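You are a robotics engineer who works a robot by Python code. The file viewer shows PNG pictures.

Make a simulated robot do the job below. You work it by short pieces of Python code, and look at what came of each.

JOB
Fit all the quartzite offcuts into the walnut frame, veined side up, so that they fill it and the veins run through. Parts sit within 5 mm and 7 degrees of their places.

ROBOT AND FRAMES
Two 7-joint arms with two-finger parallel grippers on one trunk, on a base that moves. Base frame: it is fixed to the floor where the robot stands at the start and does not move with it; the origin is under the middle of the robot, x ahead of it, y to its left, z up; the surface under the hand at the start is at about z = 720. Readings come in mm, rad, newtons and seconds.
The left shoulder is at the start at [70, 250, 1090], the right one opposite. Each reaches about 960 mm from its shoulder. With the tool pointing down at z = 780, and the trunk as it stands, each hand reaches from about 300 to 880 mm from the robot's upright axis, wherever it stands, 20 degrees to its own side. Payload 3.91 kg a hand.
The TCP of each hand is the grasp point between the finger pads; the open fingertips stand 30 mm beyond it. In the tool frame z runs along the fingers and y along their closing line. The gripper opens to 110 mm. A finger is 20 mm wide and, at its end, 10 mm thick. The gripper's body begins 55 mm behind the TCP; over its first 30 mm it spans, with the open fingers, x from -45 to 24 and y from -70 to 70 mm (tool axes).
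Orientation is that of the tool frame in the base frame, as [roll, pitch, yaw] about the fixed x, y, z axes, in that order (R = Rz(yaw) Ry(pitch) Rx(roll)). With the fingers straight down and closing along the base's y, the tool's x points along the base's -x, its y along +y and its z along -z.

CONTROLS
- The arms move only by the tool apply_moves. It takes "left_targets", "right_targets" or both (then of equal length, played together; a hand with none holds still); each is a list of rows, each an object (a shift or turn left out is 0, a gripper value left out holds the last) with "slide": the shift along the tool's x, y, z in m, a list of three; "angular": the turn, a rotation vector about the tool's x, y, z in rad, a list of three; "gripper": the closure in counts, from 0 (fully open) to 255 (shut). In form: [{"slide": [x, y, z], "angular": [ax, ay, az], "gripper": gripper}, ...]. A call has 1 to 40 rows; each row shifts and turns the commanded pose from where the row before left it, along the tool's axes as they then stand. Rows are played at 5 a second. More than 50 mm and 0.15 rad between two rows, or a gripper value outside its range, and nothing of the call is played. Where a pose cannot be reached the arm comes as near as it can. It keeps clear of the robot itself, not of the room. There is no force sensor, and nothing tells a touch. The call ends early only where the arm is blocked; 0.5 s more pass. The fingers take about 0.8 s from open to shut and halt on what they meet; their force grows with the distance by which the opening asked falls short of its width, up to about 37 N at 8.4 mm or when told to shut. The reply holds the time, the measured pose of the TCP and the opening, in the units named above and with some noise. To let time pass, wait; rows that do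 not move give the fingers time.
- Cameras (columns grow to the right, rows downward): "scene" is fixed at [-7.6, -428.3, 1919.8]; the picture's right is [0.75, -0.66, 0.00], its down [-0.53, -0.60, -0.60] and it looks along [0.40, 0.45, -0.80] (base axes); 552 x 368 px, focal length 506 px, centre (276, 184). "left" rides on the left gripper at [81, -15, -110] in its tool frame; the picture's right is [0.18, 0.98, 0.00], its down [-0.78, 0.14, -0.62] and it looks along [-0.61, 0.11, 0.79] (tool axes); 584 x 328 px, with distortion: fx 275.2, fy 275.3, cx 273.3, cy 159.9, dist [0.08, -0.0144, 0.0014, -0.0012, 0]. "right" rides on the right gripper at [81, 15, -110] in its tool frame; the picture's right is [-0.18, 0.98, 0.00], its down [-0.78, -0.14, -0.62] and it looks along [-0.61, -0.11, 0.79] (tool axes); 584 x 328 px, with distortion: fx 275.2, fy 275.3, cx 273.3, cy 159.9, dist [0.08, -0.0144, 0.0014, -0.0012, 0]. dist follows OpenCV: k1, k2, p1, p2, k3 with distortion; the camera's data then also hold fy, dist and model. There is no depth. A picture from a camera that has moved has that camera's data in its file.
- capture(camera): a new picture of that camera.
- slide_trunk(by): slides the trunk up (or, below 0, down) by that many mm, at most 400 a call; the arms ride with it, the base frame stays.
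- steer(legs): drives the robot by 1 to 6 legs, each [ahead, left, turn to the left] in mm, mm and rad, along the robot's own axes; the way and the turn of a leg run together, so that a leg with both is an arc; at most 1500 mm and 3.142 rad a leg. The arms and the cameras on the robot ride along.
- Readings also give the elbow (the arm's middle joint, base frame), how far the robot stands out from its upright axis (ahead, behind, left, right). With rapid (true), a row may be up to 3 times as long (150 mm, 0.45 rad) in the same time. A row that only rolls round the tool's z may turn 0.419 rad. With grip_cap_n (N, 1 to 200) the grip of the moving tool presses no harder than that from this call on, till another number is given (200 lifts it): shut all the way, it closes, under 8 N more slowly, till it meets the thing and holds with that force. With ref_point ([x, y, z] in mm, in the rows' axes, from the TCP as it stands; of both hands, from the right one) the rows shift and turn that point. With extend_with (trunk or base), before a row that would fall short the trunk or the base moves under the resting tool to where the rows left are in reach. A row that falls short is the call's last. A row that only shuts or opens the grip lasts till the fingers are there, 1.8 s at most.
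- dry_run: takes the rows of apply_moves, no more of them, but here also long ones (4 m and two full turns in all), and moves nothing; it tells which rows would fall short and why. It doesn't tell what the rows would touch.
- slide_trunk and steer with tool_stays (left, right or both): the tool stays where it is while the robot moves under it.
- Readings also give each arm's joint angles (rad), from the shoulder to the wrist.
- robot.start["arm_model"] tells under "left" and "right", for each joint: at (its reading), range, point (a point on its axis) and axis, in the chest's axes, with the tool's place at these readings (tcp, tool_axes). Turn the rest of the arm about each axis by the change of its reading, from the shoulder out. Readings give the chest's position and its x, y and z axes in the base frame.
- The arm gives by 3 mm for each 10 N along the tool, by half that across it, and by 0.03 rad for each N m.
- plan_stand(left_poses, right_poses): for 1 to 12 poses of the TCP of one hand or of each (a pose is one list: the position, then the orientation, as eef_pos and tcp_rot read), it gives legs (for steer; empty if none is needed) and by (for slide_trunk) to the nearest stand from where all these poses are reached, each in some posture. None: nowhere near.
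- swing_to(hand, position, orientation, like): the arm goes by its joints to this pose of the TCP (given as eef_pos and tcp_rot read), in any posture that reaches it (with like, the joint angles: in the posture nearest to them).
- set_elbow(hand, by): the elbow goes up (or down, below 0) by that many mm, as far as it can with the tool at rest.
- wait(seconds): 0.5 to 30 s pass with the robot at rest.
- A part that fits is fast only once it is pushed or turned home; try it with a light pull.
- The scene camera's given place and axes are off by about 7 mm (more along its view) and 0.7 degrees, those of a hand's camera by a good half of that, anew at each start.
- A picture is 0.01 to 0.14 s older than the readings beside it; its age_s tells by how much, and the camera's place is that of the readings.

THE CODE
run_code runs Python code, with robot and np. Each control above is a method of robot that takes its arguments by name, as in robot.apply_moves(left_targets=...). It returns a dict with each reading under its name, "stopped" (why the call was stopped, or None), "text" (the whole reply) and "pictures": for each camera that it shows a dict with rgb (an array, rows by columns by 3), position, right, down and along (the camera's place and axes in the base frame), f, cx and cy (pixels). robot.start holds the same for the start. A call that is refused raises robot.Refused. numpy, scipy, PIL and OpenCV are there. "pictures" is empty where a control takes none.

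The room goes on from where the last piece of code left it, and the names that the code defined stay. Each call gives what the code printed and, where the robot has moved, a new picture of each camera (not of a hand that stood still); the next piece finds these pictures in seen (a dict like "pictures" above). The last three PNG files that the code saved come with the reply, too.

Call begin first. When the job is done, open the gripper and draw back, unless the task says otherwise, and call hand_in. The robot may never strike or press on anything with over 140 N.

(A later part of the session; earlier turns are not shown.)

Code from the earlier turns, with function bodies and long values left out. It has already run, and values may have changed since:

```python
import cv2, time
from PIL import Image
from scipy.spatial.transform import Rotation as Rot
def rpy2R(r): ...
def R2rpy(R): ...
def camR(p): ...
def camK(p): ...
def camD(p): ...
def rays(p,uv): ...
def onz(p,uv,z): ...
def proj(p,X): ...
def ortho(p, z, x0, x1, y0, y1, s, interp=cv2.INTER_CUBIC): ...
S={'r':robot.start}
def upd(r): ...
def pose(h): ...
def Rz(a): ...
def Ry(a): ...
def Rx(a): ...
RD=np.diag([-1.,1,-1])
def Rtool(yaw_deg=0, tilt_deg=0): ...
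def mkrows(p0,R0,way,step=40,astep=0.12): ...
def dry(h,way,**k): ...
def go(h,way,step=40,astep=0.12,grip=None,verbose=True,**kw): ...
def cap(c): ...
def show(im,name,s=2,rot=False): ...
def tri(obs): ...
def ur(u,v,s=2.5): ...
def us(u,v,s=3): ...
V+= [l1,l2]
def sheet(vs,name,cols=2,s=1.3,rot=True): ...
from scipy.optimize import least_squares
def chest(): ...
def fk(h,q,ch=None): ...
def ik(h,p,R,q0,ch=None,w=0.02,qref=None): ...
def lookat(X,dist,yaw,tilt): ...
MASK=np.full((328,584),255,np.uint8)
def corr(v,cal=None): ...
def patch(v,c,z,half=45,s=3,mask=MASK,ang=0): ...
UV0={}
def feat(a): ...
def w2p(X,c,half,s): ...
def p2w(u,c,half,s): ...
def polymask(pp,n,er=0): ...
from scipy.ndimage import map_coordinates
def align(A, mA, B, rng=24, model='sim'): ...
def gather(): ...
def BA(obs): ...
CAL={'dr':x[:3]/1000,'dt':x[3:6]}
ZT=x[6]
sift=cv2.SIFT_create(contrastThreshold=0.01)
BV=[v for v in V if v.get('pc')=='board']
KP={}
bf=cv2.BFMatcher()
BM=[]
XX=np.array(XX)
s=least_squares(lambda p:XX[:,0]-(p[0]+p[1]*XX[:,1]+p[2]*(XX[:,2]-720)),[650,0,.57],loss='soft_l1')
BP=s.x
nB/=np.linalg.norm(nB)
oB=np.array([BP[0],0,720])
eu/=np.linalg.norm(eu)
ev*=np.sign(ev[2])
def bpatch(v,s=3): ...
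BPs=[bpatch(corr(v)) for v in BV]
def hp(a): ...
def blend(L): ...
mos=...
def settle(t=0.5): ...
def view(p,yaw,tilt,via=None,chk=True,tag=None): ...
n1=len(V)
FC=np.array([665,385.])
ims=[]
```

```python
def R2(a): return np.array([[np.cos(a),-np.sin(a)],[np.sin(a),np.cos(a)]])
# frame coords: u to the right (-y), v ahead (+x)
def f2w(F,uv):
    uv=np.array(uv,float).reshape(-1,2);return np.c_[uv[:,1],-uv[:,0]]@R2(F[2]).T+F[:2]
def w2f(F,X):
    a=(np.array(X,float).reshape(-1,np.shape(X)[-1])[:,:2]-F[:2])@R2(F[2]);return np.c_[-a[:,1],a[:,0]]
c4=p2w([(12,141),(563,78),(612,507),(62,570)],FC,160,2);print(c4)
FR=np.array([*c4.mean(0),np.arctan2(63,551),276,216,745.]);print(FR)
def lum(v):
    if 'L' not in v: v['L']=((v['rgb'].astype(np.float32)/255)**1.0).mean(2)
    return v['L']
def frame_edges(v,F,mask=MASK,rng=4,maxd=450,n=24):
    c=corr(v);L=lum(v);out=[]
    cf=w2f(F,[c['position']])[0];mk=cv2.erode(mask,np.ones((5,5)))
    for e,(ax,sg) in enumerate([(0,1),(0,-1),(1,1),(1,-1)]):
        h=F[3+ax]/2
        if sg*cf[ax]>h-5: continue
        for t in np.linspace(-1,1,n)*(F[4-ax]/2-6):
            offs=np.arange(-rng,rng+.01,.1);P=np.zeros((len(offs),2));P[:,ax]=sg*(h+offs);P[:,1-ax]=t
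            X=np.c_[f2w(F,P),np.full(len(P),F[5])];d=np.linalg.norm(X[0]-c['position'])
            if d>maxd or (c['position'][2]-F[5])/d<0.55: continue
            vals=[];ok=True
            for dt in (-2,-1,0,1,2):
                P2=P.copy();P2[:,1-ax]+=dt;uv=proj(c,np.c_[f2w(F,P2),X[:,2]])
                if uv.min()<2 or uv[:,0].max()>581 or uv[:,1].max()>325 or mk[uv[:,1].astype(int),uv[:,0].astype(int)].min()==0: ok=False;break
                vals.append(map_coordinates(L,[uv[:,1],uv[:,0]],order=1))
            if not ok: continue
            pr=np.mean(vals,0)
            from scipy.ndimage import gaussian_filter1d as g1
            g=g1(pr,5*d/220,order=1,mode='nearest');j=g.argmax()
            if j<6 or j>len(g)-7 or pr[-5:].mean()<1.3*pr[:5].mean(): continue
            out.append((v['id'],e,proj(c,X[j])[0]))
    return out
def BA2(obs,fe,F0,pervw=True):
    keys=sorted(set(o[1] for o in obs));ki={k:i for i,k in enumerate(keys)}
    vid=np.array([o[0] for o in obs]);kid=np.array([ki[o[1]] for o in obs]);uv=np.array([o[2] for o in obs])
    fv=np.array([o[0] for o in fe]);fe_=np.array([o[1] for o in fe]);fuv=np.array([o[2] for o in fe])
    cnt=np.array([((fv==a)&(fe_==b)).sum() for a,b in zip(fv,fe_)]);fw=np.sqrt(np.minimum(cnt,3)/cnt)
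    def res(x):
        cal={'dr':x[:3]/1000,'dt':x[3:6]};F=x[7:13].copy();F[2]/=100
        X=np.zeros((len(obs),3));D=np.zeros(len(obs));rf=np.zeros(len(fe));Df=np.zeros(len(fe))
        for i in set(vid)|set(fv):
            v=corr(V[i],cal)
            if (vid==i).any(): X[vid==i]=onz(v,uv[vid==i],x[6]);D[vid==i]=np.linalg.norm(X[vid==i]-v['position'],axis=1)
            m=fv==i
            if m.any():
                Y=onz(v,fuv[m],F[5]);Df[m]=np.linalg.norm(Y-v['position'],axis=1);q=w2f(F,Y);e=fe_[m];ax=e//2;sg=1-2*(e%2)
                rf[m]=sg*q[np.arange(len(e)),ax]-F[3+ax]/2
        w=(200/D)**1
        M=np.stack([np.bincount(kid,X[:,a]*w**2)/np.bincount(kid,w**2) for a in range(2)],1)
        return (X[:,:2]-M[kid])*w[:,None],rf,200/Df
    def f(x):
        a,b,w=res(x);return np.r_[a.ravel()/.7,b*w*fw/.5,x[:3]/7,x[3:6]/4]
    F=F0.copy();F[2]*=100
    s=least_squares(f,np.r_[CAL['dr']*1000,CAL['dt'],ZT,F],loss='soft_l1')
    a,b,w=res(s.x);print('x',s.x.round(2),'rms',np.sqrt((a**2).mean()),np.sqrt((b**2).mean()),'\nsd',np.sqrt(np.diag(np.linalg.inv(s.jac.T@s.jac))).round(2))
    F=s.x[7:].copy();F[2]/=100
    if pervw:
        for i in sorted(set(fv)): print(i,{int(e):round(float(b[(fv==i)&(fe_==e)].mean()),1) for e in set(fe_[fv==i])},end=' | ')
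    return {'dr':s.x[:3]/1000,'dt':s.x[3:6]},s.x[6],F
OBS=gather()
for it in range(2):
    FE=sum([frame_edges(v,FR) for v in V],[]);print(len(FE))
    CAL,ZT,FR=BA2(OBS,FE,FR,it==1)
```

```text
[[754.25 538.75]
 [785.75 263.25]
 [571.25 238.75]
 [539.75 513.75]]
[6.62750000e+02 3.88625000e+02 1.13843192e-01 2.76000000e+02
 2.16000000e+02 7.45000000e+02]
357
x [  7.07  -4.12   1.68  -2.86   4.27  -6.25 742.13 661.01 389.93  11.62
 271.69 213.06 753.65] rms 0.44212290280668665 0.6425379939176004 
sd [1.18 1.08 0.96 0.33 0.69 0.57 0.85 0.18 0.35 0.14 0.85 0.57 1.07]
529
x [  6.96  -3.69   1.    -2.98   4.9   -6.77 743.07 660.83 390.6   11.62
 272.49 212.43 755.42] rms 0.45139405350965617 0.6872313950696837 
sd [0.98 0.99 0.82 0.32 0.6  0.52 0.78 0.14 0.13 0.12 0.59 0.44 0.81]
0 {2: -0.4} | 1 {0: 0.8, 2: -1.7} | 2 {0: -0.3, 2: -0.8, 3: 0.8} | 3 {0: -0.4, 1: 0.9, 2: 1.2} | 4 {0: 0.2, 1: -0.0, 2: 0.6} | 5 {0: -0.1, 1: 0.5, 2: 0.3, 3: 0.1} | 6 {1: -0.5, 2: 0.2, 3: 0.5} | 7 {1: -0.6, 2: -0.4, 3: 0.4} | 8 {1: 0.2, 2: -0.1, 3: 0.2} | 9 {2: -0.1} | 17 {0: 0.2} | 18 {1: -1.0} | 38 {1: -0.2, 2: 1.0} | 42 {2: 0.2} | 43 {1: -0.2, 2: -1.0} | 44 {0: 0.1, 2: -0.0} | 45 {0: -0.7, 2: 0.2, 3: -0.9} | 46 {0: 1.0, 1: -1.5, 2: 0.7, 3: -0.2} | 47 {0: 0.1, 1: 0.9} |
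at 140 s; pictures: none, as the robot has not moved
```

```python
SW,SH=240.,180.;SS=3;PAD=20
src=np.float32([(75,159),(1059,157),(1065,901),(70,904)])-.5
dst=np.float32([(PAD,PAD),(PAD+SW,PAD),(PAD+SW,PAD+SH),(PAD,PAD+SH)])*SS-.5
Hs=cv2.getPerspectiveTransform(src,dst)
SLAB=cv2.warpPerspective(cv2.GaussianBlur(mos,(0,0),.6),Hs,(int((SW+2*PAD)*SS),int((SH+2*PAD)*SS)),flags=cv2.INTER_CUBIC)
def s2p(uv): uv=np.array(uv,float).reshape(-1,2);return np.c_[(uv[:,0]+SW/2+PAD)*SS-.5,(SH/2+PAD-uv[:,1])*SS-.5]
def p2s(p): p=np.array(p,float).reshape(-1,2);return np.c_[(p[:,0]+.5)/SS-SW/2-PAD,SH/2+PAD-(p[:,1]+.5)/SS]
def cf(a):
    l=np.log(a.astype(np.float32)+8);g=l.mean(2);return np.dstack([g,1.5*(l[...,0]-g),1.5*(l[...,2]-g)]).astype(np.float32)
def coarse(A,mA):
    # A: 3px/mm patch; returns best rotation and centre in slab px
    a=cv2.resize(cf(A),None,fx=1/3,fy=1/3,interpolation=cv2.INTER_AREA);m=cv2.resize(mA.astype(np.float32),None,fx=1/3,fy=1/3,interpolation=cv2.INTER_AREA)
    sl=cv2.resize(cf(SLAB),None,fx=1/3,fy=1/3,interpolation=cv2.INTER_AREA);n=a.shape[0];pd=n//2
    sl=cv2.copyMakeBorder(sl,pd,pd,pd,pd,cv2.BORDER_REPLICATE);res=[]
    for ang in range(0,360,3):
        M=cv2.getRotationMatrix2D(((n-1)/2,(n-1)/2),ang,1);ar=cv2.warpAffine(a,M,(n,n));mr=(cv2.warpAffine(m,M,(n,n))>.9).astype(np.float32)
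        N=mr.sum();t=(ar-(ar*mr[...,None]).sum((0,1))/N)*mr[...,None];t/=np.linalg.norm(t)
        num=cv2.matchTemplate(sl,t.astype(np.float32),cv2.TM_CCORR);den=0
        for ch in range(3):
            x=np.ascontiguousarray(sl[...,ch]-sl[...,ch].mean());s1_=cv2.matchTemplate(x,mr,cv2.TM_CCORR);den=den+cv2.matchTemplate(x*x,mr,cv2.TM_CCORR)-s1_**2/N
        r=num/np.sqrt(np.maximum(den,1e-4));j=np.unravel_index(r.argmax(),r.shape);res.append((float(r.max()),ang,j[1],j[0]))
    res.sort(reverse=True);return res
def rigid_fit(A,B,scale=False):
    ca,cb=A.mean(0),B.mean(0);a=(A-ca)@[1,1j];b=(B-cb)@[1,1j];z=(np.conj(a)*b).sum()/(abs(a)**2).sum()
    s=abs(z) if scale else 1;th=np.angle(z);return th,cb-s*R2(th)@ca,abs(z)
def match_slab(v,Pw,z):
    c=Pw.mean(0)[:2];A,_=patch(v,c,z,55,3);pp=w2p(Pw,c,55,3);mA=polymask(pp,330,7)
    res=coarse(A,mA);s0,ang,cx,cy=res[0]
    alt=[r for r in res if min((r[1]-ang)%360,(ang-r[1])%360)>20 or np.hypot(r[2]-cx,r[3]-cy)>10][0]
    # slab crop rotated into the patch frame
    M=cv2.getRotationMatrix2D((164.5,164.5),ang,1);M[:,2]+=np.array([cx*3-165,cy*3-165])
    B=cv2.warpAffine(SLAB,M,(330,330),flags=cv2.INTER_CUBIC|cv2.WARP_INVERSE_MAP,borderMode=cv2.BORDER_REPLICATE)
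    Wf,sc_,x=align(A,mA,B,rng=8)
    def toS(X): return p2s(Wf(w2p(X,c,55,3))@M[:,:2].T+M[:,2])
    return toS,(round(s0,2),round(alt[0],2),round(sc_,3),'scale',round(1+x[3]/100,3))
LAY={}
for k,(vi,uv) in UV0.items():
    v=corr(V[vi]);Pw=onz(v,uv,ZT);toS,info=match_slab(v,Pw,ZT);LAY[k]=toS(Pw);print(k,info,LAY[k].round(1).tolist())
def drawlay(L,name):
    im=cv2.resize(SLAB,None,fx=2,fy=2,interpolation=cv2.INTER_CUBIC)
    for k,P in L.items():
        p=(s2p(P)+.5)*2-.5;cv2.polylines(im,[np.round(p*16).astype(np.int32)],True,(255,0,0),1,cv2.LINE_AA,4);cv2.putText(im,str(k),tuple(p.mean(0).astype(int)),0,1,(0,0,255),2)
    Image.fromarray(im).save(name)
drawlay(LAY,'a.png')
```

```text
0 (0.96, 0.79, np.float64(0.992), 'scale', np.float64(1.009)) [[-119.5, 88.7], [-61.2, 88.3], [-48.6, 45.8], [-119.5, 51.4]]
1 (0.99, 0.75, np.float64(0.997), 'scale', np.float64(1.006)) [[-68.3, -3.1], [-0.9, 0.8], [1.8, -46.2], [-63.7, -41.7]]
2 (0.97, 0.87, np.float64(0.995), 'scale', np.float64(1.0)) [[75.2, -54.3], [119.9, -57.3], [118.7, -89.0], [82.9, -90.2]]
3 (0.92, 0.71, np.float64(0.995), 'scale', np.float64(1.005)) [[118.4, 5.3], [119.3, -55.6], [67.8, -51.7], [63.4, 3.1]]
4 (0.98, 0.81, np.float64(0.995), 'scale', np.float64(1.003)) [[-14.7, -89.5], [-76.3, -88.8], [-67.7, -42.9], [-25.9, -44.6]]
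5 (0.99, 0.87, np.float64(0.991), 'scale', np.float64(1.008)) [[-119.0, -39.1], [-69.4, -44.3], [-78.5, -89.0], [-119.3, -87.9]]
6 (0.98, 0.82, np.float64(0.989), 'scale', np.float64(1.003)) [[62.3, 2.6], [67.2, -51.2], [3.2, -45.0], [0.1, -0.3]]
7 (0.95, 0.74, np.float64(0.988), 'scale', np.float64(1.001)) [[-23.0, -47.0], [34.3, -50.7], [26.9, -88.8], [-12.0, -90.1]]
8 (0.97, 0.63, np.float64(0.998), 'scale', np.float64(1.002)) [[31.7, 1.9], [-30.4, 0.1], [-18.3, 43.7], [21.6, 40.3]]
9 (0.98, 0.72, np.float64(0.996), 'scale', np.float64(1.01)) [[-75.1, 47.2], [-64.8, -1.1], [-119.7, -3.2], [-117.1, 50.0]]
10 (0.99, 0.82, np.float64(0.987), 'scale', np.float64(1.008)) [[65.6, 40.8], [7.7, 44.0], [3.7, 89.8], [53.7, 88.7]]
11 (0.98, 0.77, np.float64(0.993), 'scale', np.float64(1.012)) [[120.4, 69.6], [119.8, 36.7], [67.6, 40.2], [56.4, 90.1], [100.4, 89.0]]
12 (0.97, 0.68, np.float64(0.995), 'scale', np.float64(1.01)) [[-73.1, 46.9], [-18.8, 43.0], [-32.0, 1.0], [-63.7, -1.5]]
13 (0.99, 0.77, np.float64(0.994), 'scale', np.float64(1.015)) [[5.8, 43.6], [-47.5, 46.2], [-59.8, 89.3], [2.3, 89.2]]
at 140 s; pictures: a.png
```

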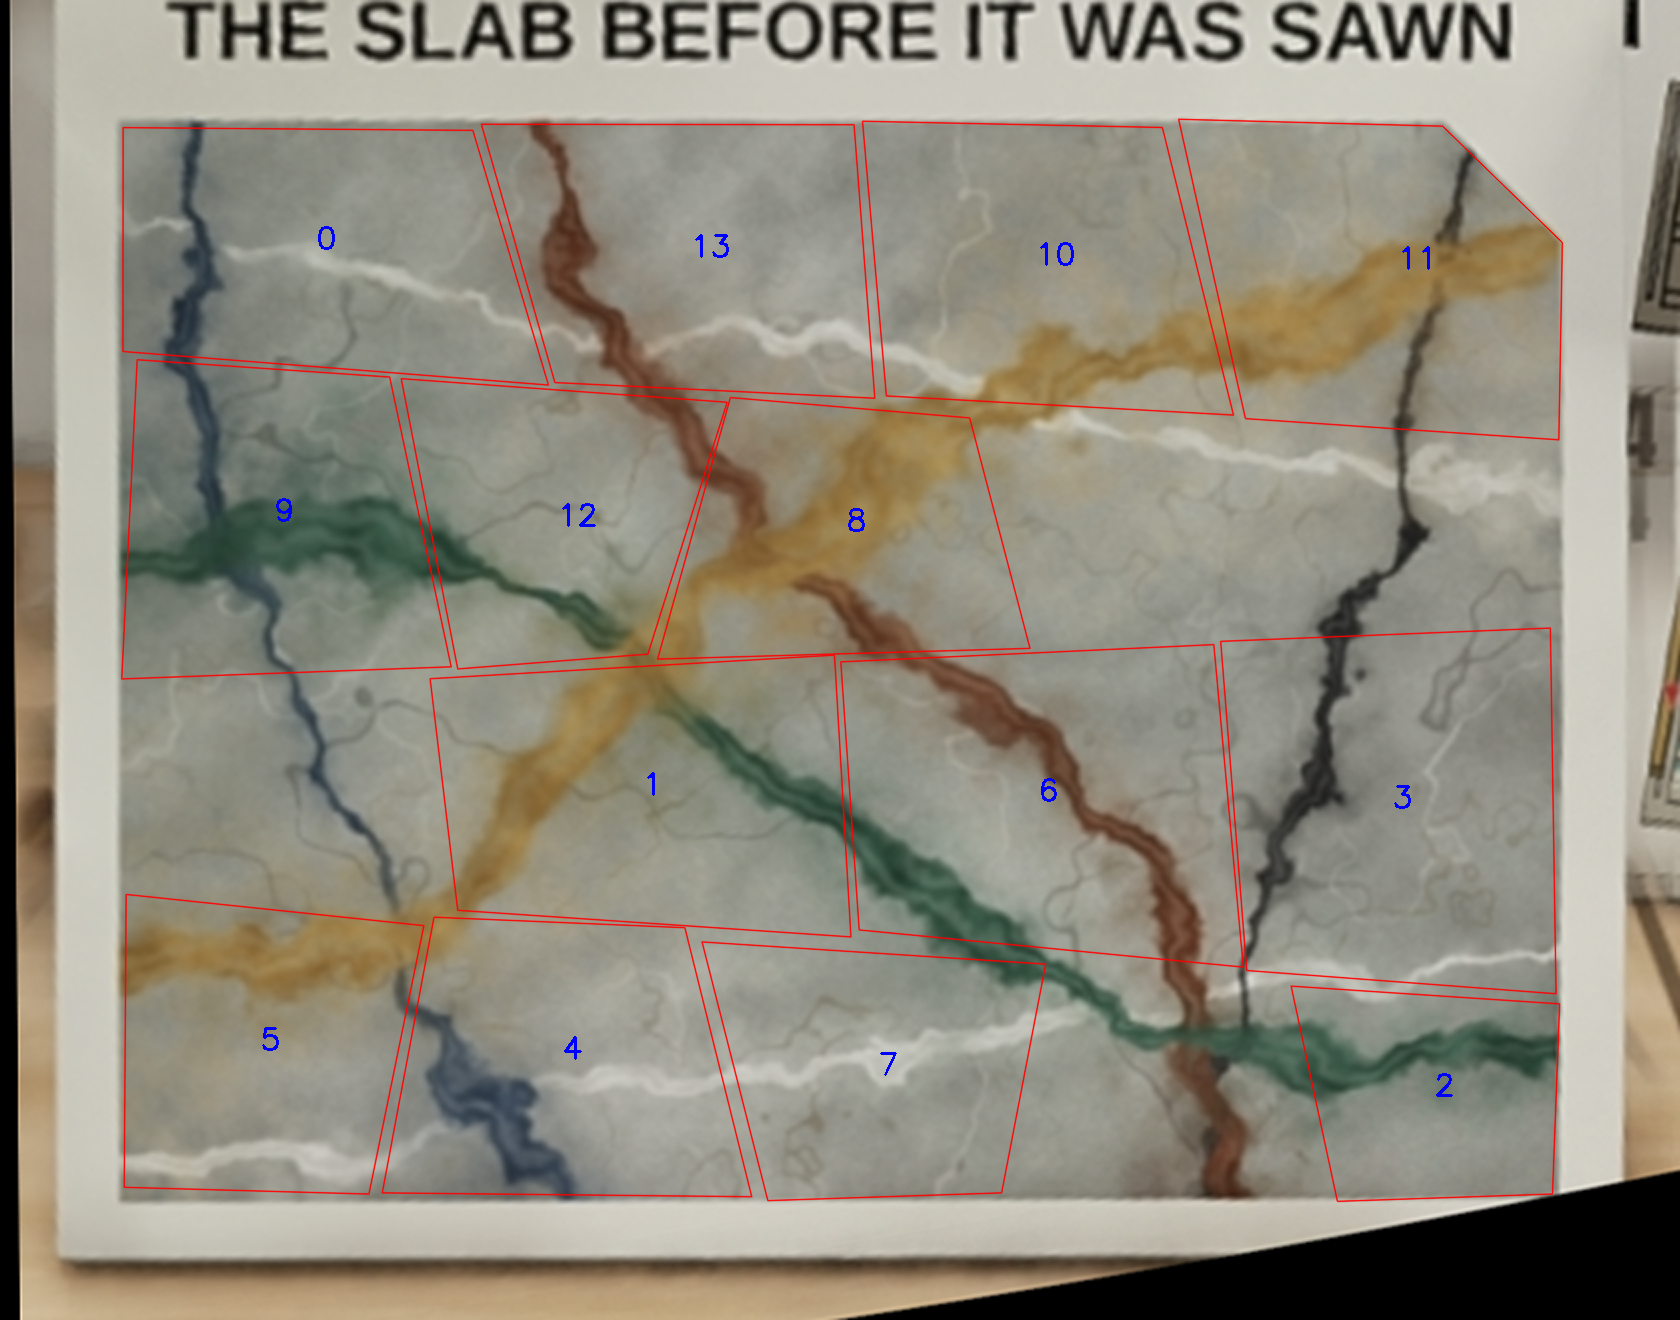

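```python
k=6;vi,uv=UV0[k];Pw=onz(corr(V[vi]),uv,ZT);c=Pw.mean(0)[:2]
p0=np.array([*c,815.]);n1=len(V)
view(p0,0,0,via=[((560,500,860),Rtool(0,0))],tag=k)
for dp,dy in [((25,0,0),0),((-25,0,0),0),((0,25,0),0),((0,-25,0),0),((0,0,30),0),((0,0,0),20),((0,0,0),-20)]:
    view(p0,0,0,via=[(p0+dp,Rtool(dy,0))],tag=k,chk=False)
A,_=patch(corr(V[n1]),c,ZT,55,3);pp=w2p(Pw,c,55,3);mA=polymask(pp,330,7)
for v in V[n1:]:
    B,_=patch(corr(v),c,ZT,55,3);Wf,sc_,x=align(A,mA,B,rng=8)
    print(v['id'],(v['tp']-p0).round(1),np.degrees(Rot.from_matrix(v['tR']@RD.T).as_rotvec()).round(2),'apparent shift mm',(x[:2]/3).round(2),'rot deg',round(np.degrees(x[2]/100),2),'scale%',round(x[3],2),(v['tR'].T@(v['position']-v['tp'])).round(1))
```

```text
48 [435.  596.5 810.8] [1.466, 1.599, -1.707, 1.799, 1.524, -1.333, 0.209]
49 [437.8 601.7 816. ] [1.457, 1.602, -1.686, 1.791, 1.522, -1.342, 0.19]
50 [438.3 598.7 816.3] [1.452, 1.602, -1.669, 1.798, 1.524, -1.358, 0.206]
51 [434.7 598.7 815.7] [1.435, 1.607, -1.655, 1.801, 1.524, -1.356, 0.195]
52 [436.6 601.1 814.9] [1.421, 1.602, -1.641, 1.792, 1.525, -1.356, 0.192]
53 [436.7 598.2 814.4] [1.401, 1.606, -1.627, 1.799, 1.529, -1.344, 0.202]
54 [439.2 599.8 813.9] [1.368, 1.6, -1.592, 1.798, 1.52, -1.351, 0.201]
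55 [434.3 598.8 815.9] [1.335, 1.609, -1.559, 1.805, 1.529, -1.349, 0.197]
48 [-1.8 -2.7 -4.2] [-0.32  0.11  0.32] apparent shift mm [0. 0.] rot deg 0.0 scale% 0.0 [  80.4  -16.3 -110. ]
49 [1.  2.5 1. ] [ 0.15 -0.23 -0.21] apparent shift mm [-0.38 -0.51] rot deg 0.05 scale% 0.08 [  81.3  -15.4 -109.7]
50 [ 1.5 -0.5  1.3] [0.15 0.   0.32] apparent shift mm [-1.   -0.24] rot deg -0.03 scale% 0.32 [  82.3  -14.5 -110.3]
51 [-2.1 -0.5  0.7] [ 0.09  0.23 -0.21] apparent shift mm [-0.08  0.47] rot deg 0.05 scale% 0.72 [  82.3  -15.5 -111.1]
52 [-0.2  1.9 -0.1] [ 0.03  0.11 -0.21] apparent shift mm [-0.52  0.79] rot deg 0.01 scale% -0.55 [  81.   -15.8 -109.3]
53 [-0.1 -1.  -0.6] [-0.26 -0.12  0.26] apparent shift mm [-0.48 -0.8 ] rot deg -0.12 scale% 0.33 [  81.4  -15.1 -109.8]
54 [ 2.4  0.6 -1.1] [ 0.26  0.06 -0.09] apparent shift mm [-0.99  0.19] rot deg 0.09 scale% 0.42 [  84.   -15.6 -110.9]
55 [-2.5 -0.4  0.9] [-0.26 -0.06 -0.09] apparent shift mm [-0.34  0.14] rot deg -0.06 scale% 0.07 [  81.4  -16.2 -109.7]
at 158 s; pictures: scene, left
```

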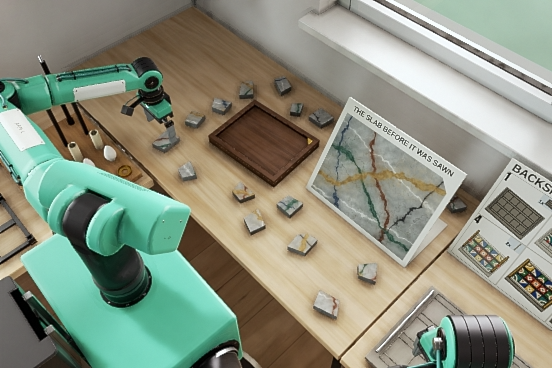

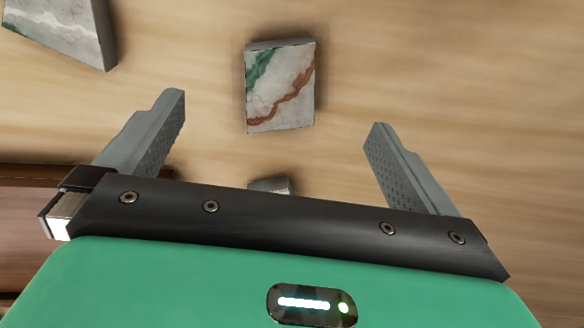

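```python
NOMC=np.array([81,-15,-110.])
_R=np.mean([v['tR'].T@camR(v) for v in V[2:]],0);U,_,Vt=np.linalg.svd(_R);RTC=U@Vt
NOMC=np.mean([v['tR'].T@(v['position']-v['tp']) for v in V[2:]],0);print(NOMC,RTC.round(4))
def toolfromcam(v):
    R=camR(v)@RTC.T;U,_,Vt=np.linalg.svd(R);R=U@Vt;return np.array(v['position'])-R@NOMC,R
def rows_exec(rows,**kw):
    return upd(robot.apply_moves(left_targets=rows,**kw))
A,_=patch(corr(V[n1]),c,ZT,55,3)
def report(tag):
    v=cap('left');p,R=toolfromcam(v);B,_=patch(corr(v),c,ZT,55,3);Wf,sc_,x=align(A,mA,B,rng=8)
    pf,Rf,_,_=fk('left',S['r']['left_joint angles'])
    vis=p+np.array([x[1]/3,x[0]/3,0])
    print(tag,'eef',(v['tp']-p0).round(1),np.degrees(Rot.from_matrix(v['tR']@RD.T).as_rotvec()).round(2),'cam',(p-p0).round(1),np.degrees(Rot.from_matrix(R@RD.T).as_rotvec()).round(2),'fk',(pf-p0).round(1),'vis',(vis-p0)[:2].round(1),'sc',round(x[3],2))
report('now')
settle(2);report('w2')
for d in [(0,0,0),(0,0,0),(.02,0,0),(-.02,0,0),(0,.02,0),(0,-.02,0),(0,0,-.02),(0,0,-.02)]:
    rows_exec([{'slide':list(d)},{'slide':[-a for a in d]}]);report(str(d));settle(1);report('   wait')
```

```text
[  81.04181148  -15.00029303 -111.12439588] [[ 0.1784 -0.7755 -0.6057]
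 [ 0.984   0.1405  0.1098]
 [-0.     -0.6155  0.7881]]
now eef [-2.5 -0.4  0.9] [-0.26 -0.06 -0.09] cam [-2.9 -1.5 -0.6] [-0.18 -0.   -0.11] fk [-5.2 -2.8  3.2] vis [-2.8 -1.9] sc 0.07
w2 eef [-2.5 -0.4  0.9] [-0.26 -0.06 -0.09] cam [-2.9 -1.5 -0.6] [-0.18 -0.   -0.11] fk [-5.2 -2.8  3.2] vis [-2.8 -1.9] sc 0.09
(0, 0, 0) eef [-2.5 -0.4  0.9] [-0.26 -0.06 -0.09] cam [-2.9 -1.5 -0.6] [-0.18 -0.   -0.11] fk [-5.2 -2.8  3.2] vis [-2.8 -1.9] sc 0.07
   wait eef [-2.5 -0.4  0.9] [-0.26 -0.06 -0.09] cam [-2.9 -1.5 -0.6] [-0.18 -0.   -0.11] fk [-5.2 -2.8  3.2] vis [-2.8 -1.9] sc 0.08
(0, 0, 0) eef [-2.5 -0.4  0.9] [-0.26 -0.06 -0.09] cam [-2.9 -1.5 -0.6] [-0.18 -0.   -0.11] fk [-5.2 -2.8  3.2] vis [-2.8 -1.9] sc 0.06
   wait eef [-2.5 -0.4  0.9] [-0.26 -0.06 -0.09] cam [-2.9 -1.5 -0.6] [-0.18 -0.   -0.11] fk [-5.2 -2.8  3.2] vis [-2.8 -1.9] sc 0.06
(0.02, 0, 0) eef [-3.1  0.1  2.6] [-0.26 -0.06 -0.09] cam [-2.9 -1.6  1.5] [-0.18 -0.01 -0.07] fk [-4.9 -3.   5. ] vis [-2.8 -1.8] sc 0.54
   wait eef [-3.1  0.1  2.1] [-0.26 -0.06 -0.09] cam [-2.9 -1.5  1. ] [-0.18  0.03 -0.1 ] fk [-4.8 -3.   4.5] vis [-3.  -1.9] sc 0.41
(-0.02, 0, 0) eef [-3.5 -0.2  2.3] [-0.21 -0.17 -0.09] cam [-3.2 -1.9  1.2] [-0.15 -0.04 -0.1 ] fk [-5.2 -3.6  4.6] vis [-3.9 -2.1] sc 0.15
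   wait eef [-1.7 -1.5  0.2] [-0.26 -0.06 -0.09] cam [-1.6 -1.6  0.9] [-0.26 -0.05 -0.12] fk [-5.3 -2.2  4.4] vis [-3.5 -1.7] sc 0.55
(0, 0.02, 0) eef [-0.7 -0.1 -0.3] [-0.21 -0.06 -0.09] cam [-0.5 -1.  -0.6] [-0.13  0.02 -0.15] fk [-2.6 -2.6  2.4] vis [-1.8 -1.4] sc 0.76
   wait eef [-0.7  0.2 -0.3] [-0.26 -0.06 -0.09] cam [-0.6 -0.7 -0.5] [-0.17  0.01 -0.17] fk [-2.8 -2.8  2.3] vis [-1.9 -1.3] sc 0.71
(0, -0.02, 0) eef [-0.9  0.7 -0.7] [-0.26 -0.06 -0.09] cam [-1.5  0.4 -0.1] [-0.23  0.03 -0.1 ] fk [-5.   0.5  2.4] vis [-2.8 -0.7] sc 0.56
   wait eef [-1.4  0.7 -0.6] [-0.26 -0.06 -0.09] cam [-1.9  0.3 -0.1] [-0.16  0.05 -0.11] fk [-5.7  1.2  2.3] vis [-3.  -0.5] sc 0.72
(0, 0, -0.02) eef [-3.7 -0.3 -1. ] [-0.26 -0.06 -0.09] cam [-2.8  0.4  0.9] [-0.18  0.05 -0.13] fk [-6.2  0.5  2.9] vis [-4.  -0.8] sc 1.17
   wait eef [-3.8 -0.5 -0.5] [-0.26 -0.06 -0.09] cam [-2.8  0.2  1.3] [-0.16  0.01 -0.15] fk [-6.4 -0.5  3.1] vis [-4.2 -1. ] sc 1.03
(0, 0, -0.02) eef [-2.6  0.3  1.7] [-0.26 -0.06 -0.09] cam [-2.3  0.3  0.7] [-0.25  0.02 -0.16] fk [-5.1  0.3  3.2] vis [-2.3 -0.7] sc 0.59
   wait eef [-3.   0.2  1.6] [-0.26 -0.06 -0.09] cam [-2.7  0.1  0.5] [-0.25 -0.01 -0.17] fk [-5.4  0.4  3.4] vis [-2.6 -0.9] sc 0.43
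at 174 s; pictures: scene
```

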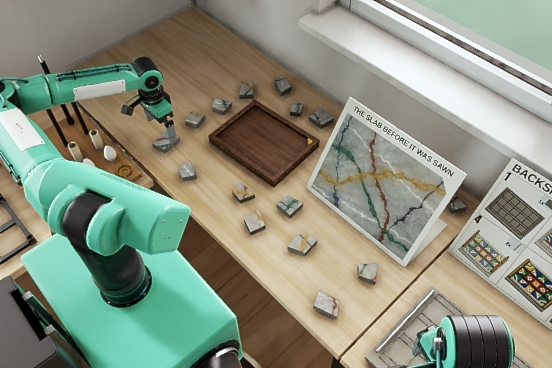

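```python
go('left',[((450,700,850),Rtool(0,0))])
FG=[]
for g in (0,64,128,160,192,255,0):
    rows_exec([{'gripper':g}]);settle(.5);v=cap('left');v['gap']=S['r']['left_finger_gap'];FG.append(v);print(g,v['gap'])
sheet([f['rgb'][70:210,110:440] for f in FG[:6]],'a.png',cols=2,s=2.8,rot=False)
```

```text
left at [451.5 697.3 848.7] err [ 1.5 -2.7 -1.3] rot err deg [-0.44  0.   -0.26] gap 110.1
0 110.1
64 82.1
128 54.7
160 41.0
192 27.3
255 0.0
0 109.8
at 183 s; pictures: scene, left, a.png
```

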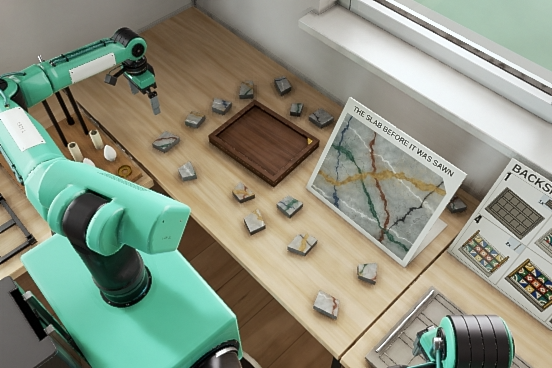

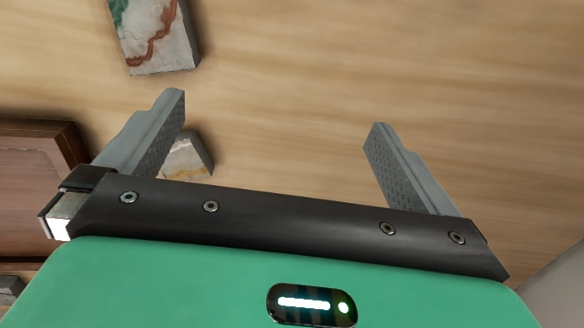

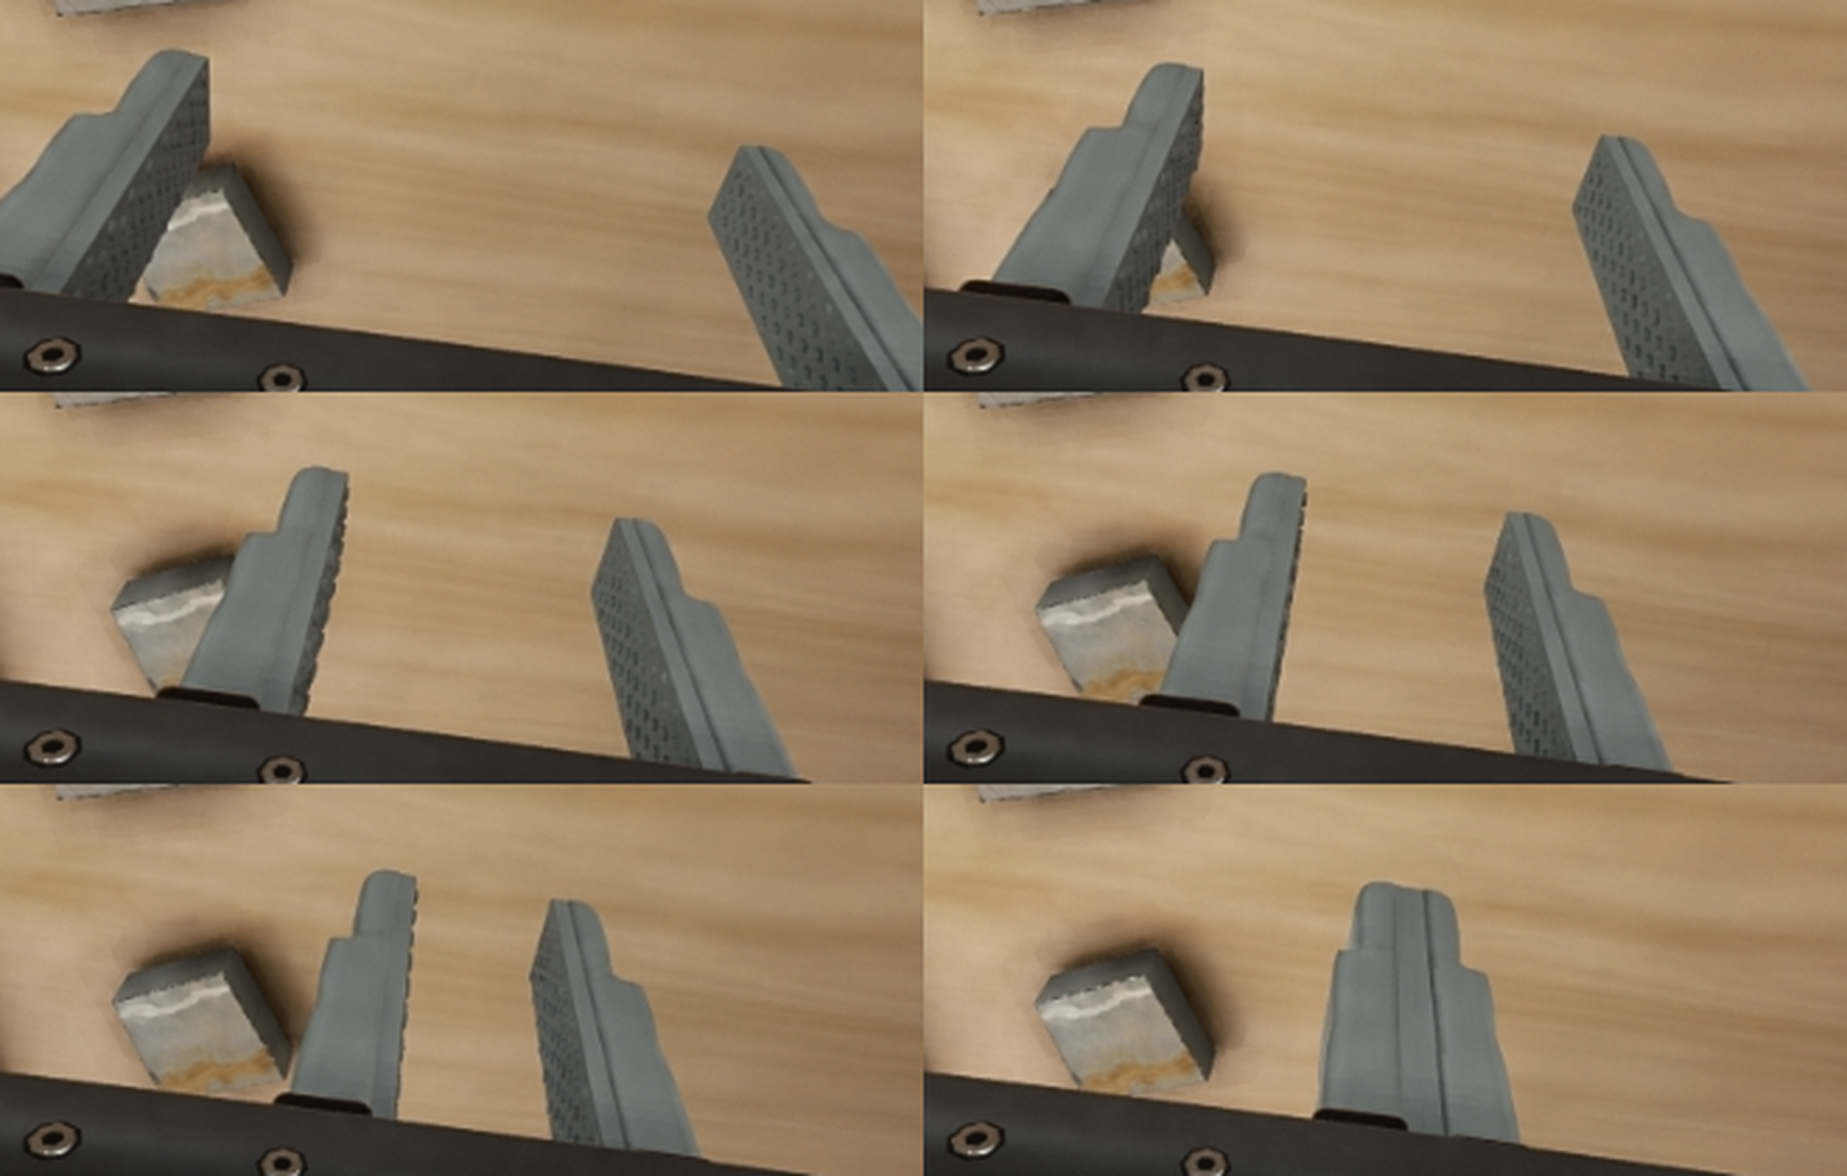

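```python
fo=[(110.1,-1,1,207,57),(110.1,-1,-1,210,137),(110.1,1,1,742,146),(110.1,1,-1,708,216),(82.1,-1,1,278,69),(82.1,1,1,678,135),(82.1,1,-1,649,207),(54.7,-1,1,348,81),(54.7,1,1,616,126),(54.7,1,-1,591,201),(41,-1,1,382,86),(41,1,1,584,121),(41,1,-1,560,196),(27.3,-1,1,416,93),(27.3,1,1,552,116),(27.3,1,-1,529,190)]
fo=np.array(fo,float);fuv=np.c_[110+fo[:,3]/2.8-.5,70+fo[:,4]/2.8-.5]
TCAM0=dict(V[2]);TCAM0['position']=NOMC.copy();TCAM0['right'],TCAM0['down'],TCAM0['along']=RTC.T
def fres(cal,a=10,g0=0): return (proj(corr(TCAM0,cal),np.c_[fo[:,2]*a,fo[:,1]*(fo[:,0]/2+g0),np.full(len(fo),30)])-fuv)
print('cur cam in tool',corr(TCAM0)['position'],fres(CAL).mean(0))
s=least_squares(lambda x:fres({'dr':CAL['dr'],'dt':x[:3]},x[3],x[4]).ravel(),[0,0,0,10,0]);print(s.x,np.std(s.fun),corr(TCAM0,{'dr':CAL['dr'],'dt':s.x[:3]})['position'])
s=least_squares(lambda x:fres({'dr':x[5:]/1000,'dt':x[:3]},x[3],x[4]).ravel(),[0,0,0,10,0,0,0,0]);print(s.x,np.std(s.fun))
print(np.array([v['tR'].T@(v['position']-v['tp']) for v in V[2:]]).std(0), np.array([v['tR'].T@(v['position']-v['tp']) for v in V[43:]]).mean(0))
```

```text
cur cam in tool [  80.81661329  -17.98472198 -119.47554437] [-0.1225111  -2.97984733]
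[-2.76052796  2.68499205 -3.01358715  9.36990057  0.69183305] 0.34916345252533093 [  80.29259605  -17.67012918 -115.1520572 ]
[ -1.45866696  -0.60281522  -3.62393184   9.43985915   0.70338639
 -13.32715408 -10.46501158  -5.67847252] 0.2991826801648567
[0.91748614 0.71197137 0.9771622 ] [  81.69049793  -15.20769869 -110.35679825]
at 183 s; pictures: none, as the robot has not moved
```

```python
def lg(rgb,s=0.5): return cv2.GaussianBlur(np.log(rgb.astype(np.float32)+8),(0,0),s)
SLG=lg(SLAB,0.6)
def samp(im,uv): 
    return cv2.remap(im,uv[None,:,0].astype(np.float32),uv[None,:,1].astype(np.float32),cv2.INTER_LINEAR,borderMode=cv2.BORDER_REPLICATE)[0] if False else np.stack([map_coordinates(im[...,i],[uv[:,1],uv[:,0]],order=1,mode='nearest') for i in range(3)],1)
def inpoly(P,X,er=0):
    P=np.array(P);a=np.sign(np.sum(P[:,0]*np.roll(P[:,1],-1)-P[:,1]*np.roll(P[:,0],-1)))
    d=np.full(len(X),1e9)
    for i in range(len(P)):
        e=P[(i+1)%len(P)]-P[i];n=a*np.array([-e[1],e[0]])/np.linalg.norm(e);d=np.minimum(d,(X-P[i])@n)
    return d>er
def centroid(P):
    P=np.array(P);x,y=P.T;cr=x*np.roll(y,-1)-np.roll(x,-1)*y;A=cr.sum()/2
    return np.array([((x+np.roll(x,-1))*cr).sum(),((y+np.roll(y,-1))*cr).sum()])/(6*A)
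CEN={k:centroid(P) for k,P in LAY.items()}
def grid(k,st=0.8,er=2.2):
    P=LAY[k];g=np.stack(np.meshgrid(np.arange(P[:,0].min(),P[:,0].max(),st),np.arange(P[:,1].min(),P[:,1].max(),st)),-1).reshape(-1,2)
    return g[inpoly(P,g,er)]
# piece pose: [x,y,theta,z_top,(tiltx,tilty)] ; theta as in f2w (0: slab's up = +x)
def pts3(k,ps,uv):
    d=f2w(np.array([0,0,ps[2]]),np.array(uv)-CEN[k]);X=np.c_[d,np.zeros(len(d))]
    if len(ps)>4: X=X@Rot.from_rotvec([ps[4],ps[5],0]).as_matrix().T
    return X+[ps[0],ps[1],ps[3]]
def vis(c,X,mask):
    uv=proj(c,X);ok=(uv[:,0]>1)&(uv[:,0]<582)&(uv[:,1]>1)&(uv[:,1]<326)
    ok[ok]=mask[np.round(uv[ok,1]).astype(int),np.round(uv[ok,0]).astype(int)]>0
    return ok
def fitpiece(c,k,ps,mask=MASK,free=(0,1,2,3),search=0,minvis=.5,sang=(0,)):
    ps=np.array(ps,float);g=grid(k);ok=vis(c,pts3(k,ps,g),mask);fr=ok.mean()
    if fr<minvis: return None
    g=g[ok];d=np.linalg.norm(np.array([ps[0],ps[1],ps[3]])-c['position'])
    I=lg(c['rgb'],.6);T=samp(lg(SLAB,max(.6,3*d/275*.55)),s2p(g))
    Q,_=np.linalg.qr(np.c_[np.ones(len(g)),(g-g.mean(0))/20])
    def nz(t): t=t-Q@(Q.T@t);return t/np.linalg.norm(t)
    T=nz(T);sc=np.array([1,1,.03,2,.02,.02])[:len(ps)];free=list(free)
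    def r(p): return (nz(samp(I,proj(c,pts3(k,p,g))))-T).ravel()
    if search:
        cand=[ps+np.r_[dx,dy,da,np.zeros(len(ps)-3)] for dx in np.arange(-search,search+.1,1.5) for dy in np.arange(-search,search+.1,1.5) for da in sang]
        ps=min(cand,key=lambda p:(r(p)**2).sum())
    E=np.eye(len(ps))[free]*sc
    for it in range(15):
        r0=r(ps);J=np.stack([(r(ps+e*.15)-r(ps-e*.15))/.3 for e in E],1)
        w=1/np.sqrt(1+(r0/(2.5*np.std(r0)))**2)
        dx=-np.linalg.lstsq(J*w[:,None],r0*w,rcond=None)[0];ps=ps+np.clip(dx,-2,2)@E
        if np.abs(dx).max()<.01: break
    return ps,1-(r(ps)**2).sum()/2,fr
PP={}
for k,(vi,uv) in UV0.items():
    Pw=onz(corr(V[vi]),uv,ZT)[:,:2];d=LAY[k]-CEN[k];th,t,_=rigid_fit(np.c_[d[:,1],-d[:,0]],Pw);PP[k]=np.array([*t,th,ZT])
def gather2(views):
    out=[]
    for v in views:
        c=corr(v)
        for k,ps in PP.items():
            dv=np.array([ps[0],ps[1],ps[3]])-c['position'];d=np.linalg.norm(dv)
            if d>430 or -dv[2]/d<.55: continue
            f=fitpiece(c,k,ps,minvis=.85,search=3)
            if f is None or f[1]<.9: continue
            vp=CEN[k]+np.array([(14,14),(14,-14),(-14,-14),(-14,14)])
            out.append((v['id'],k,vp,proj(c,pts3(k,f[0],vp)),f[1],d))
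    return out
t0=time.time();O2=gather2(V);print(len(O2),time.time()-t0,np.round([o[4] for o in O2],2))
def BA3(O2,FE,fixscale=True):
    ids=sorted(set(o[0] for o in O2)|set(o[0] for o in FE));ks=sorted(PP)
    fv=np.array([o[0] for o in FE]);fe_=np.array([o[1] for o in FE]);fuv_=np.array([o[2] for o in FE])
    cnt=np.array([((fv==a)&(fe_==b)).sum() for a,b in zip(fv,fe_)]);fw=np.sqrt(np.minimum(cnt,3)/cnt)
    byv={i:[o for o in O2 if o[0]==i] for i in ids}
    nP=len(ks);N0=16+3*nP
    def cam(x,j):
        c=corr(V[ids[j]],{'dr':x[:3]/1000,'dt':x[3:6]});d=x[N0+6*j:N0+6*j+6]
        R=Rot.from_rotvec(d[3:]/1000).as_matrix()@camR(c);c['position']=c['position']+d[:3];c['right'],c['down'],c['along']=R.T;return c
    def rv(x,j):
        i=ids[j];c=cam(x,j);F=x[7:13].copy();F[2]/=100;r=[x[N0+6*j:N0+6*j+3]/.65,x[N0+6*j+3:N0+6*j+6]/1.2]
        for o in byv[i]:
            k=o[1];q=x[16+3*ks.index(k):][:3];r.append((proj(c,pts3(k,[q[0],q[1],q[2]/100,x[6]],CEN[k]+(o[2]-CEN[k])*(1+x[15]/1000)))-o[3]).ravel()/.25)
        m=fv==i
        if m.any():
            Y=onz(c,fuv_[m],F[5]);Df=np.linalg.norm(Y-c['position'],axis=1);q=w2f(F,Y);e=fe_[m];ax=e//2;sg=1-2*(e%2)
            r.append((sg*q[np.arange(len(e)),ax]-F[3+ax]/2)*275/Df*fw[m]/.25)
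        return np.concatenate(r)
    def r0(x): return np.r_[x[:3]/7,x[3:6]/4,fres({'dr':x[:3]/1000,'dt':x[3:6]},x[13],x[14]).ravel()/.8,x[15]/(.01 if fixscale else 30)]
    F=FR.copy();F[2]*=100
    x=np.r_[CAL['dr']*1000,CAL['dt'],ZT,F,9.4,.7,0,np.concatenate([[PP[k][0],PP[k][1],PP[k][2]*100] for k in ks]),np.zeros(6*len(ids))]
    for it in range(5):
        H=np.zeros((len(x),len(x)));b=np.zeros(len(x));tot=0;n=0
        blocks=[(lambda x:r0(x),list(range(6))+[13,14,15])]+[((lambda x,j=j:rv(x,j)),list(range(13))+[15]+[16+3*ks.index(o[1])+a for o in byv[ids[j]] for a in range(3)]+list(range(N0+6*j,N0+6*j+6))) for j in range(len(ids))]
        for fn,ix in blocks:
            r=fn(x);J=np.zeros((len(r),len(ix)))
            for a,i in enumerate(ix): y=x.copy();y[i]+=1e-3;J[:,a]=(fn(y)-r)/1e-3
            w=1/(1+(r/2.5)**2) if it>1 else np.ones(len(r));H[np.ix_(ix,ix)]+=J.T@(J*w[:,None]);b[ix]+=J.T@(r*w);tot+=(r**2).sum();n+=len(r)
        x=x-np.linalg.solve(H,b)
    sd=np.sqrt(np.diag(np.linalg.inv(H)));print('chi',tot/n,'\nx',x[:16].round(2),'\nsd',sd[:16].round(2),'\nview delta sd',x[N0:].reshape(-1,6).std(0).round(2))
    F=x[7:13].copy();F[2]/=100
    return {'dr':x[:3]/1000,'dt':x[3:6]},x[6],F,{k:np.array([*x[16+3*a:18+3*a],x[18+3*a]/100,x[6]]) for a,k in enumerate(ks)},{ids[j]:cam(x,j) for j in range(len(ids))}
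FE=sum([frame_edges(v,FR) for v in V],[])
_=BA3(O2,FE,False)
CAL,ZT,FR,PP,CAMS=BA3(O2,FE,True)
print(corr(TCAM0)['position'])
```

```text
61 17.312140226364136 [0.99 0.99 1.   0.99 0.98 0.99 1.   0.99 0.99 1.   0.99 1.   0.99 0.99
 0.99 1.   0.99 0.97 0.99 1.   1.   0.99 1.   0.99 1.   1.   0.99 0.99
 1.   1.   0.99 1.   0.99 0.99 0.99 0.99 1.   0.98 1.   0.99 0.99 0.99
 0.99 0.97 1.   1.   0.98 1.   0.99 0.98 1.   0.99 1.   1.   1.   1.
 1.   1.   1.   1.   1.  ]
chi 0.1515055135440305 
x [ 4.9900e+00 -1.8800e+00  6.2000e-01 -3.1300e+00  2.6800e+00 -4.8700e+00
  7.4035e+02  6.6089e+02  3.9052e+02  1.1630e+01  2.7197e+02  2.1225e+02
  7.5331e+02  9.4600e+00  1.0800e+00 -5.8000e+00] 
sd [0.84 0.73 0.64 0.16 0.21 0.36 0.4  0.2  0.18 0.09 0.4  0.28 0.47 0.14
 0.14 1.23] 
view delta sd [0.52 0.5  0.4  0.39 0.51 0.56]
chi 0.17128525726744806 
x [ 4.7900e+00 -2.3500e+00  6.0000e-01 -3.0300e+00  2.6400e+00 -5.1400e+00
  7.3963e+02  6.6113e+02  3.9036e+02  1.1640e+01  2.7276e+02  2.1277e+02
  7.5266e+02  9.4900e+00  1.1300e+00 -0.0000e+00] 
sd [0.84 0.72 0.64 0.16 0.21 0.36 0.38 0.2  0.17 0.09 0.36 0.26 0.46 0.14
 0.14 0.01] 
view delta sd [0.53 0.58 0.43 0.38 0.54 0.59]
[  81.56411595  -18.17936063 -116.79768155]
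at 183 s; pictures: none, as the robot has not moved
```

```python
f_=1-0.0058
SW,SH=238.6,179.0
dst=np.float32([(PAD,PAD),(PAD+SW,PAD),(PAD+SW,PAD+SH),(PAD,PAD+SH)])*SS-.5
Hs=cv2.getPerspectiveTransform(src,dst)
SLAB=cv2.warpPerspective(cv2.GaussianBlur(mos,(0,0),.6),Hs,(int((SW+2*PAD)*SS),int((SH+2*PAD)*SS)),flags=cv2.INTER_CUBIC)
LAY={k:P*f_ for k,P in LAY.items()};CEN={k:centroid(P) for k,P in LAY.items()}
O2=gather2(V);FE=sum([frame_edges(v,FR) for v in V],[])
CAL,ZT,FR,PP,CAMS=BA3(O2,FE,True)
def slabview(c,k,ps,half=45,s=4,mask=MASK):
    n=int(2*half*s);jj,ii=np.meshgrid(np.arange(n),np.arange(n))
    uv=np.c_[CEN[k][0]-half+(jj.ravel()+.5)/s,CEN[k][1]+half-(ii.ravel()+.5)/s]
    p=proj(c,pts3(k,ps,uv)).astype(np.float32)
    return cv2.remap(c['rgb'],p[:,0].reshape(n,n),p[:,1].reshape(n,n),cv2.INTER_CUBIC)
# edge fit: for each side, colour-gradient profile along the normal, summed along the side, over offset and angle
def edgefit(k,fits):
    P=LAY[k];n=len(P);lines=[];ar=np.sign(np.sum(P[:,0]*np.roll(P[:,1],-1)-P[:,1]*np.roll(P[:,0],-1)))
    for i in range(n):
        a,b=P[i],P[(i+1)%n];e=b-a;Ln=np.linalg.norm(e);e=e/Ln;nn=ar*np.array([e[1],-e[0]]);mid=(a+b)/2
        ts=np.arange(-Ln/2+3,Ln/2-3,.5);os_=np.arange(-5,5.01,.1);G=0
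        for c,ps in fits:
            uv=(mid+ts[:,None,None]*e+os_[None,:,None]*nn).reshape(-1,2);X=pts3(k,ps,uv)
            if vis(c,X,MASK).mean()<.97: continue
            Xm=pts3(k,ps,[mid,mid+nn]);facing=(c['position']-Xm[0])[:2]@(Xm[1]-Xm[0])[:2]
            I=samp(c['rgb'].astype(np.float32),proj(c,X)).reshape(len(ts),len(os_),3);I=I/I[:,:20].mean()
            from scipy.ndimage import gaussian_filter1d as g1
            if facing<0: f=(I[...,0]-I[...,2])/I.mean(2);g=g1(f,2.5,axis=1,order=1)*3+.5*np.abs(g1(I.mean(2),2.5,axis=1,order=1))
            else: g=-g1(I.mean(2),2.5,axis=1,order=1)
            G=G+g
        best=(-1e9,)
        for sl in np.arange(-.07,.07,.002):
            sh=np.round(ts*sl/.1).astype(int);idx=np.clip(np.arange(20,81)[None]+sh[:,None],0,100)
            pr=np.take_along_axis(G,idx,1).mean(0);j=pr.argmax()
            if pr[j]>best[0]: best=(pr[j],sl,os_[20+j])
        d=e+best[1]*nn;lines.append((mid+best[2]*nn,d/np.linalg.norm(d)))
    out=[]
    for i in range(n):
        (p,d),(q,f)=lines[i-1],lines[i];t=np.linalg.solve(np.c_[d,-f],q-p);out.append(p+t[0]*d)
    return np.array(out)
FITS={k:[] for k in PP}
for o in O2:
    if o[5]<260 and not 49<=o[0]<=54:
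        c=CAMS[o[0]];FITS[o[1]].append((c,fitpiece(c,o[1],PP[o[1]])[0]))
NEW={k:edgefit(k,FITS[k]) for k in PP}
ims=[]
for k in PP:
    for c,ps in (FITS[k]*2)[:2]:
        a=slabview(c,k,ps,42,3.6);a=np.clip(a*(150/a[120:180,120:180].mean()),0,255).astype(np.uint8)
        p=np.c_[(NEW[k][:,0]-CEN[k][0]+42)*3.6-.5,(CEN[k][1]+42-NEW[k][:,1])*3.6-.5]
        for q in p: cv2.circle(a,tuple(np.round(q*16).astype(int)),24,(255,0,0),-1,cv2.LINE_AA,4)
        cv2.putText(a,f"{k}/{c['id']}",(3,18),0,.6,(255,0,0),2);ims.append(a)
sheet(ims,'a.png',cols=6,s=1,rot=False);drawlay(NEW,'b.png')
for k in NEW: print(k,NEW[k].round(1).tolist())
```

```text
chi 0.13898138683075373 
x [ 4.4900e+00 -2.1100e+00  5.8000e-01 -3.0800e+00  2.6000e+00 -4.9400e+00
  7.4038e+02  6.6090e+02  3.9051e+02  1.1650e+01  2.7196e+02  2.1218e+02
  7.5337e+02  9.4700e+00  1.0900e+00 -0.0000e+00] 
sd [0.85 0.72 0.62 0.16 0.21 0.36 0.38 0.2  0.17 0.08 0.35 0.26 0.45 0.14
 0.14 0.01] 
view delta sd [0.51 0.51 0.39 0.38 0.51 0.53]
0 [[-118.9, 88.2], [-61.8, 89.0], [-49.9, 47.0], [-118.3, 51.8]]
1 [[-67.9, -3.2], [-2.3, -0.2], [3.6, -46.8], [-63.5, -41.5]]
2 [[74.7, -52.8], [117.9, -55.7], [118.6, -89.1], [81.5, -88.9]]
3 [[118.2, 5.0], [118.6, -54.7], [68.7, -51.3], [63.6, 3.2]]
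4 [[-14.2, -89.1], [-75.3, -89.1], [-68.0, -42.6], [-24.4, -46.3]]
5 [[-118.4, -39.1], [-70.0, -42.8], [-76.7, -89.1], [-119.4, -89.1]]
6 [[61.5, 3.0], [66.6, -50.6], [3.6, -46.0], [-0.5, 0.2]]
7 [[-23.0, -45.7], [33.7, -50.3], [25.0, -88.9], [-12.8, -89.0]]
8 [[31.8, 3.3], [-30.2, 0.5], [-17.9, 43.5], [20.7, 40.8]]
9 [[-74.7, 46.8], [-64.9, -1.3], [-118.6, -3.5], [-118.7, 49.3]]
10 [[64.9, 39.6], [7.9, 44.5], [4.1, 88.6], [53.9, 88.5]]
11 [[118.9, 70.5], [118.7, 37.2], [67.1, 39.9], [54.8, 88.8], [98.9, 88.5]]
12 [[-72.9, 46.7], [-20.1, 42.6], [-32.1, 0.4], [-63.0, -1.3]]
13 [[6.6, 43.4], [-48.1, 47.8], [-59.6, 88.6], [3.3, 88.5]]
at 183 s; pictures: a.png, b.png
```

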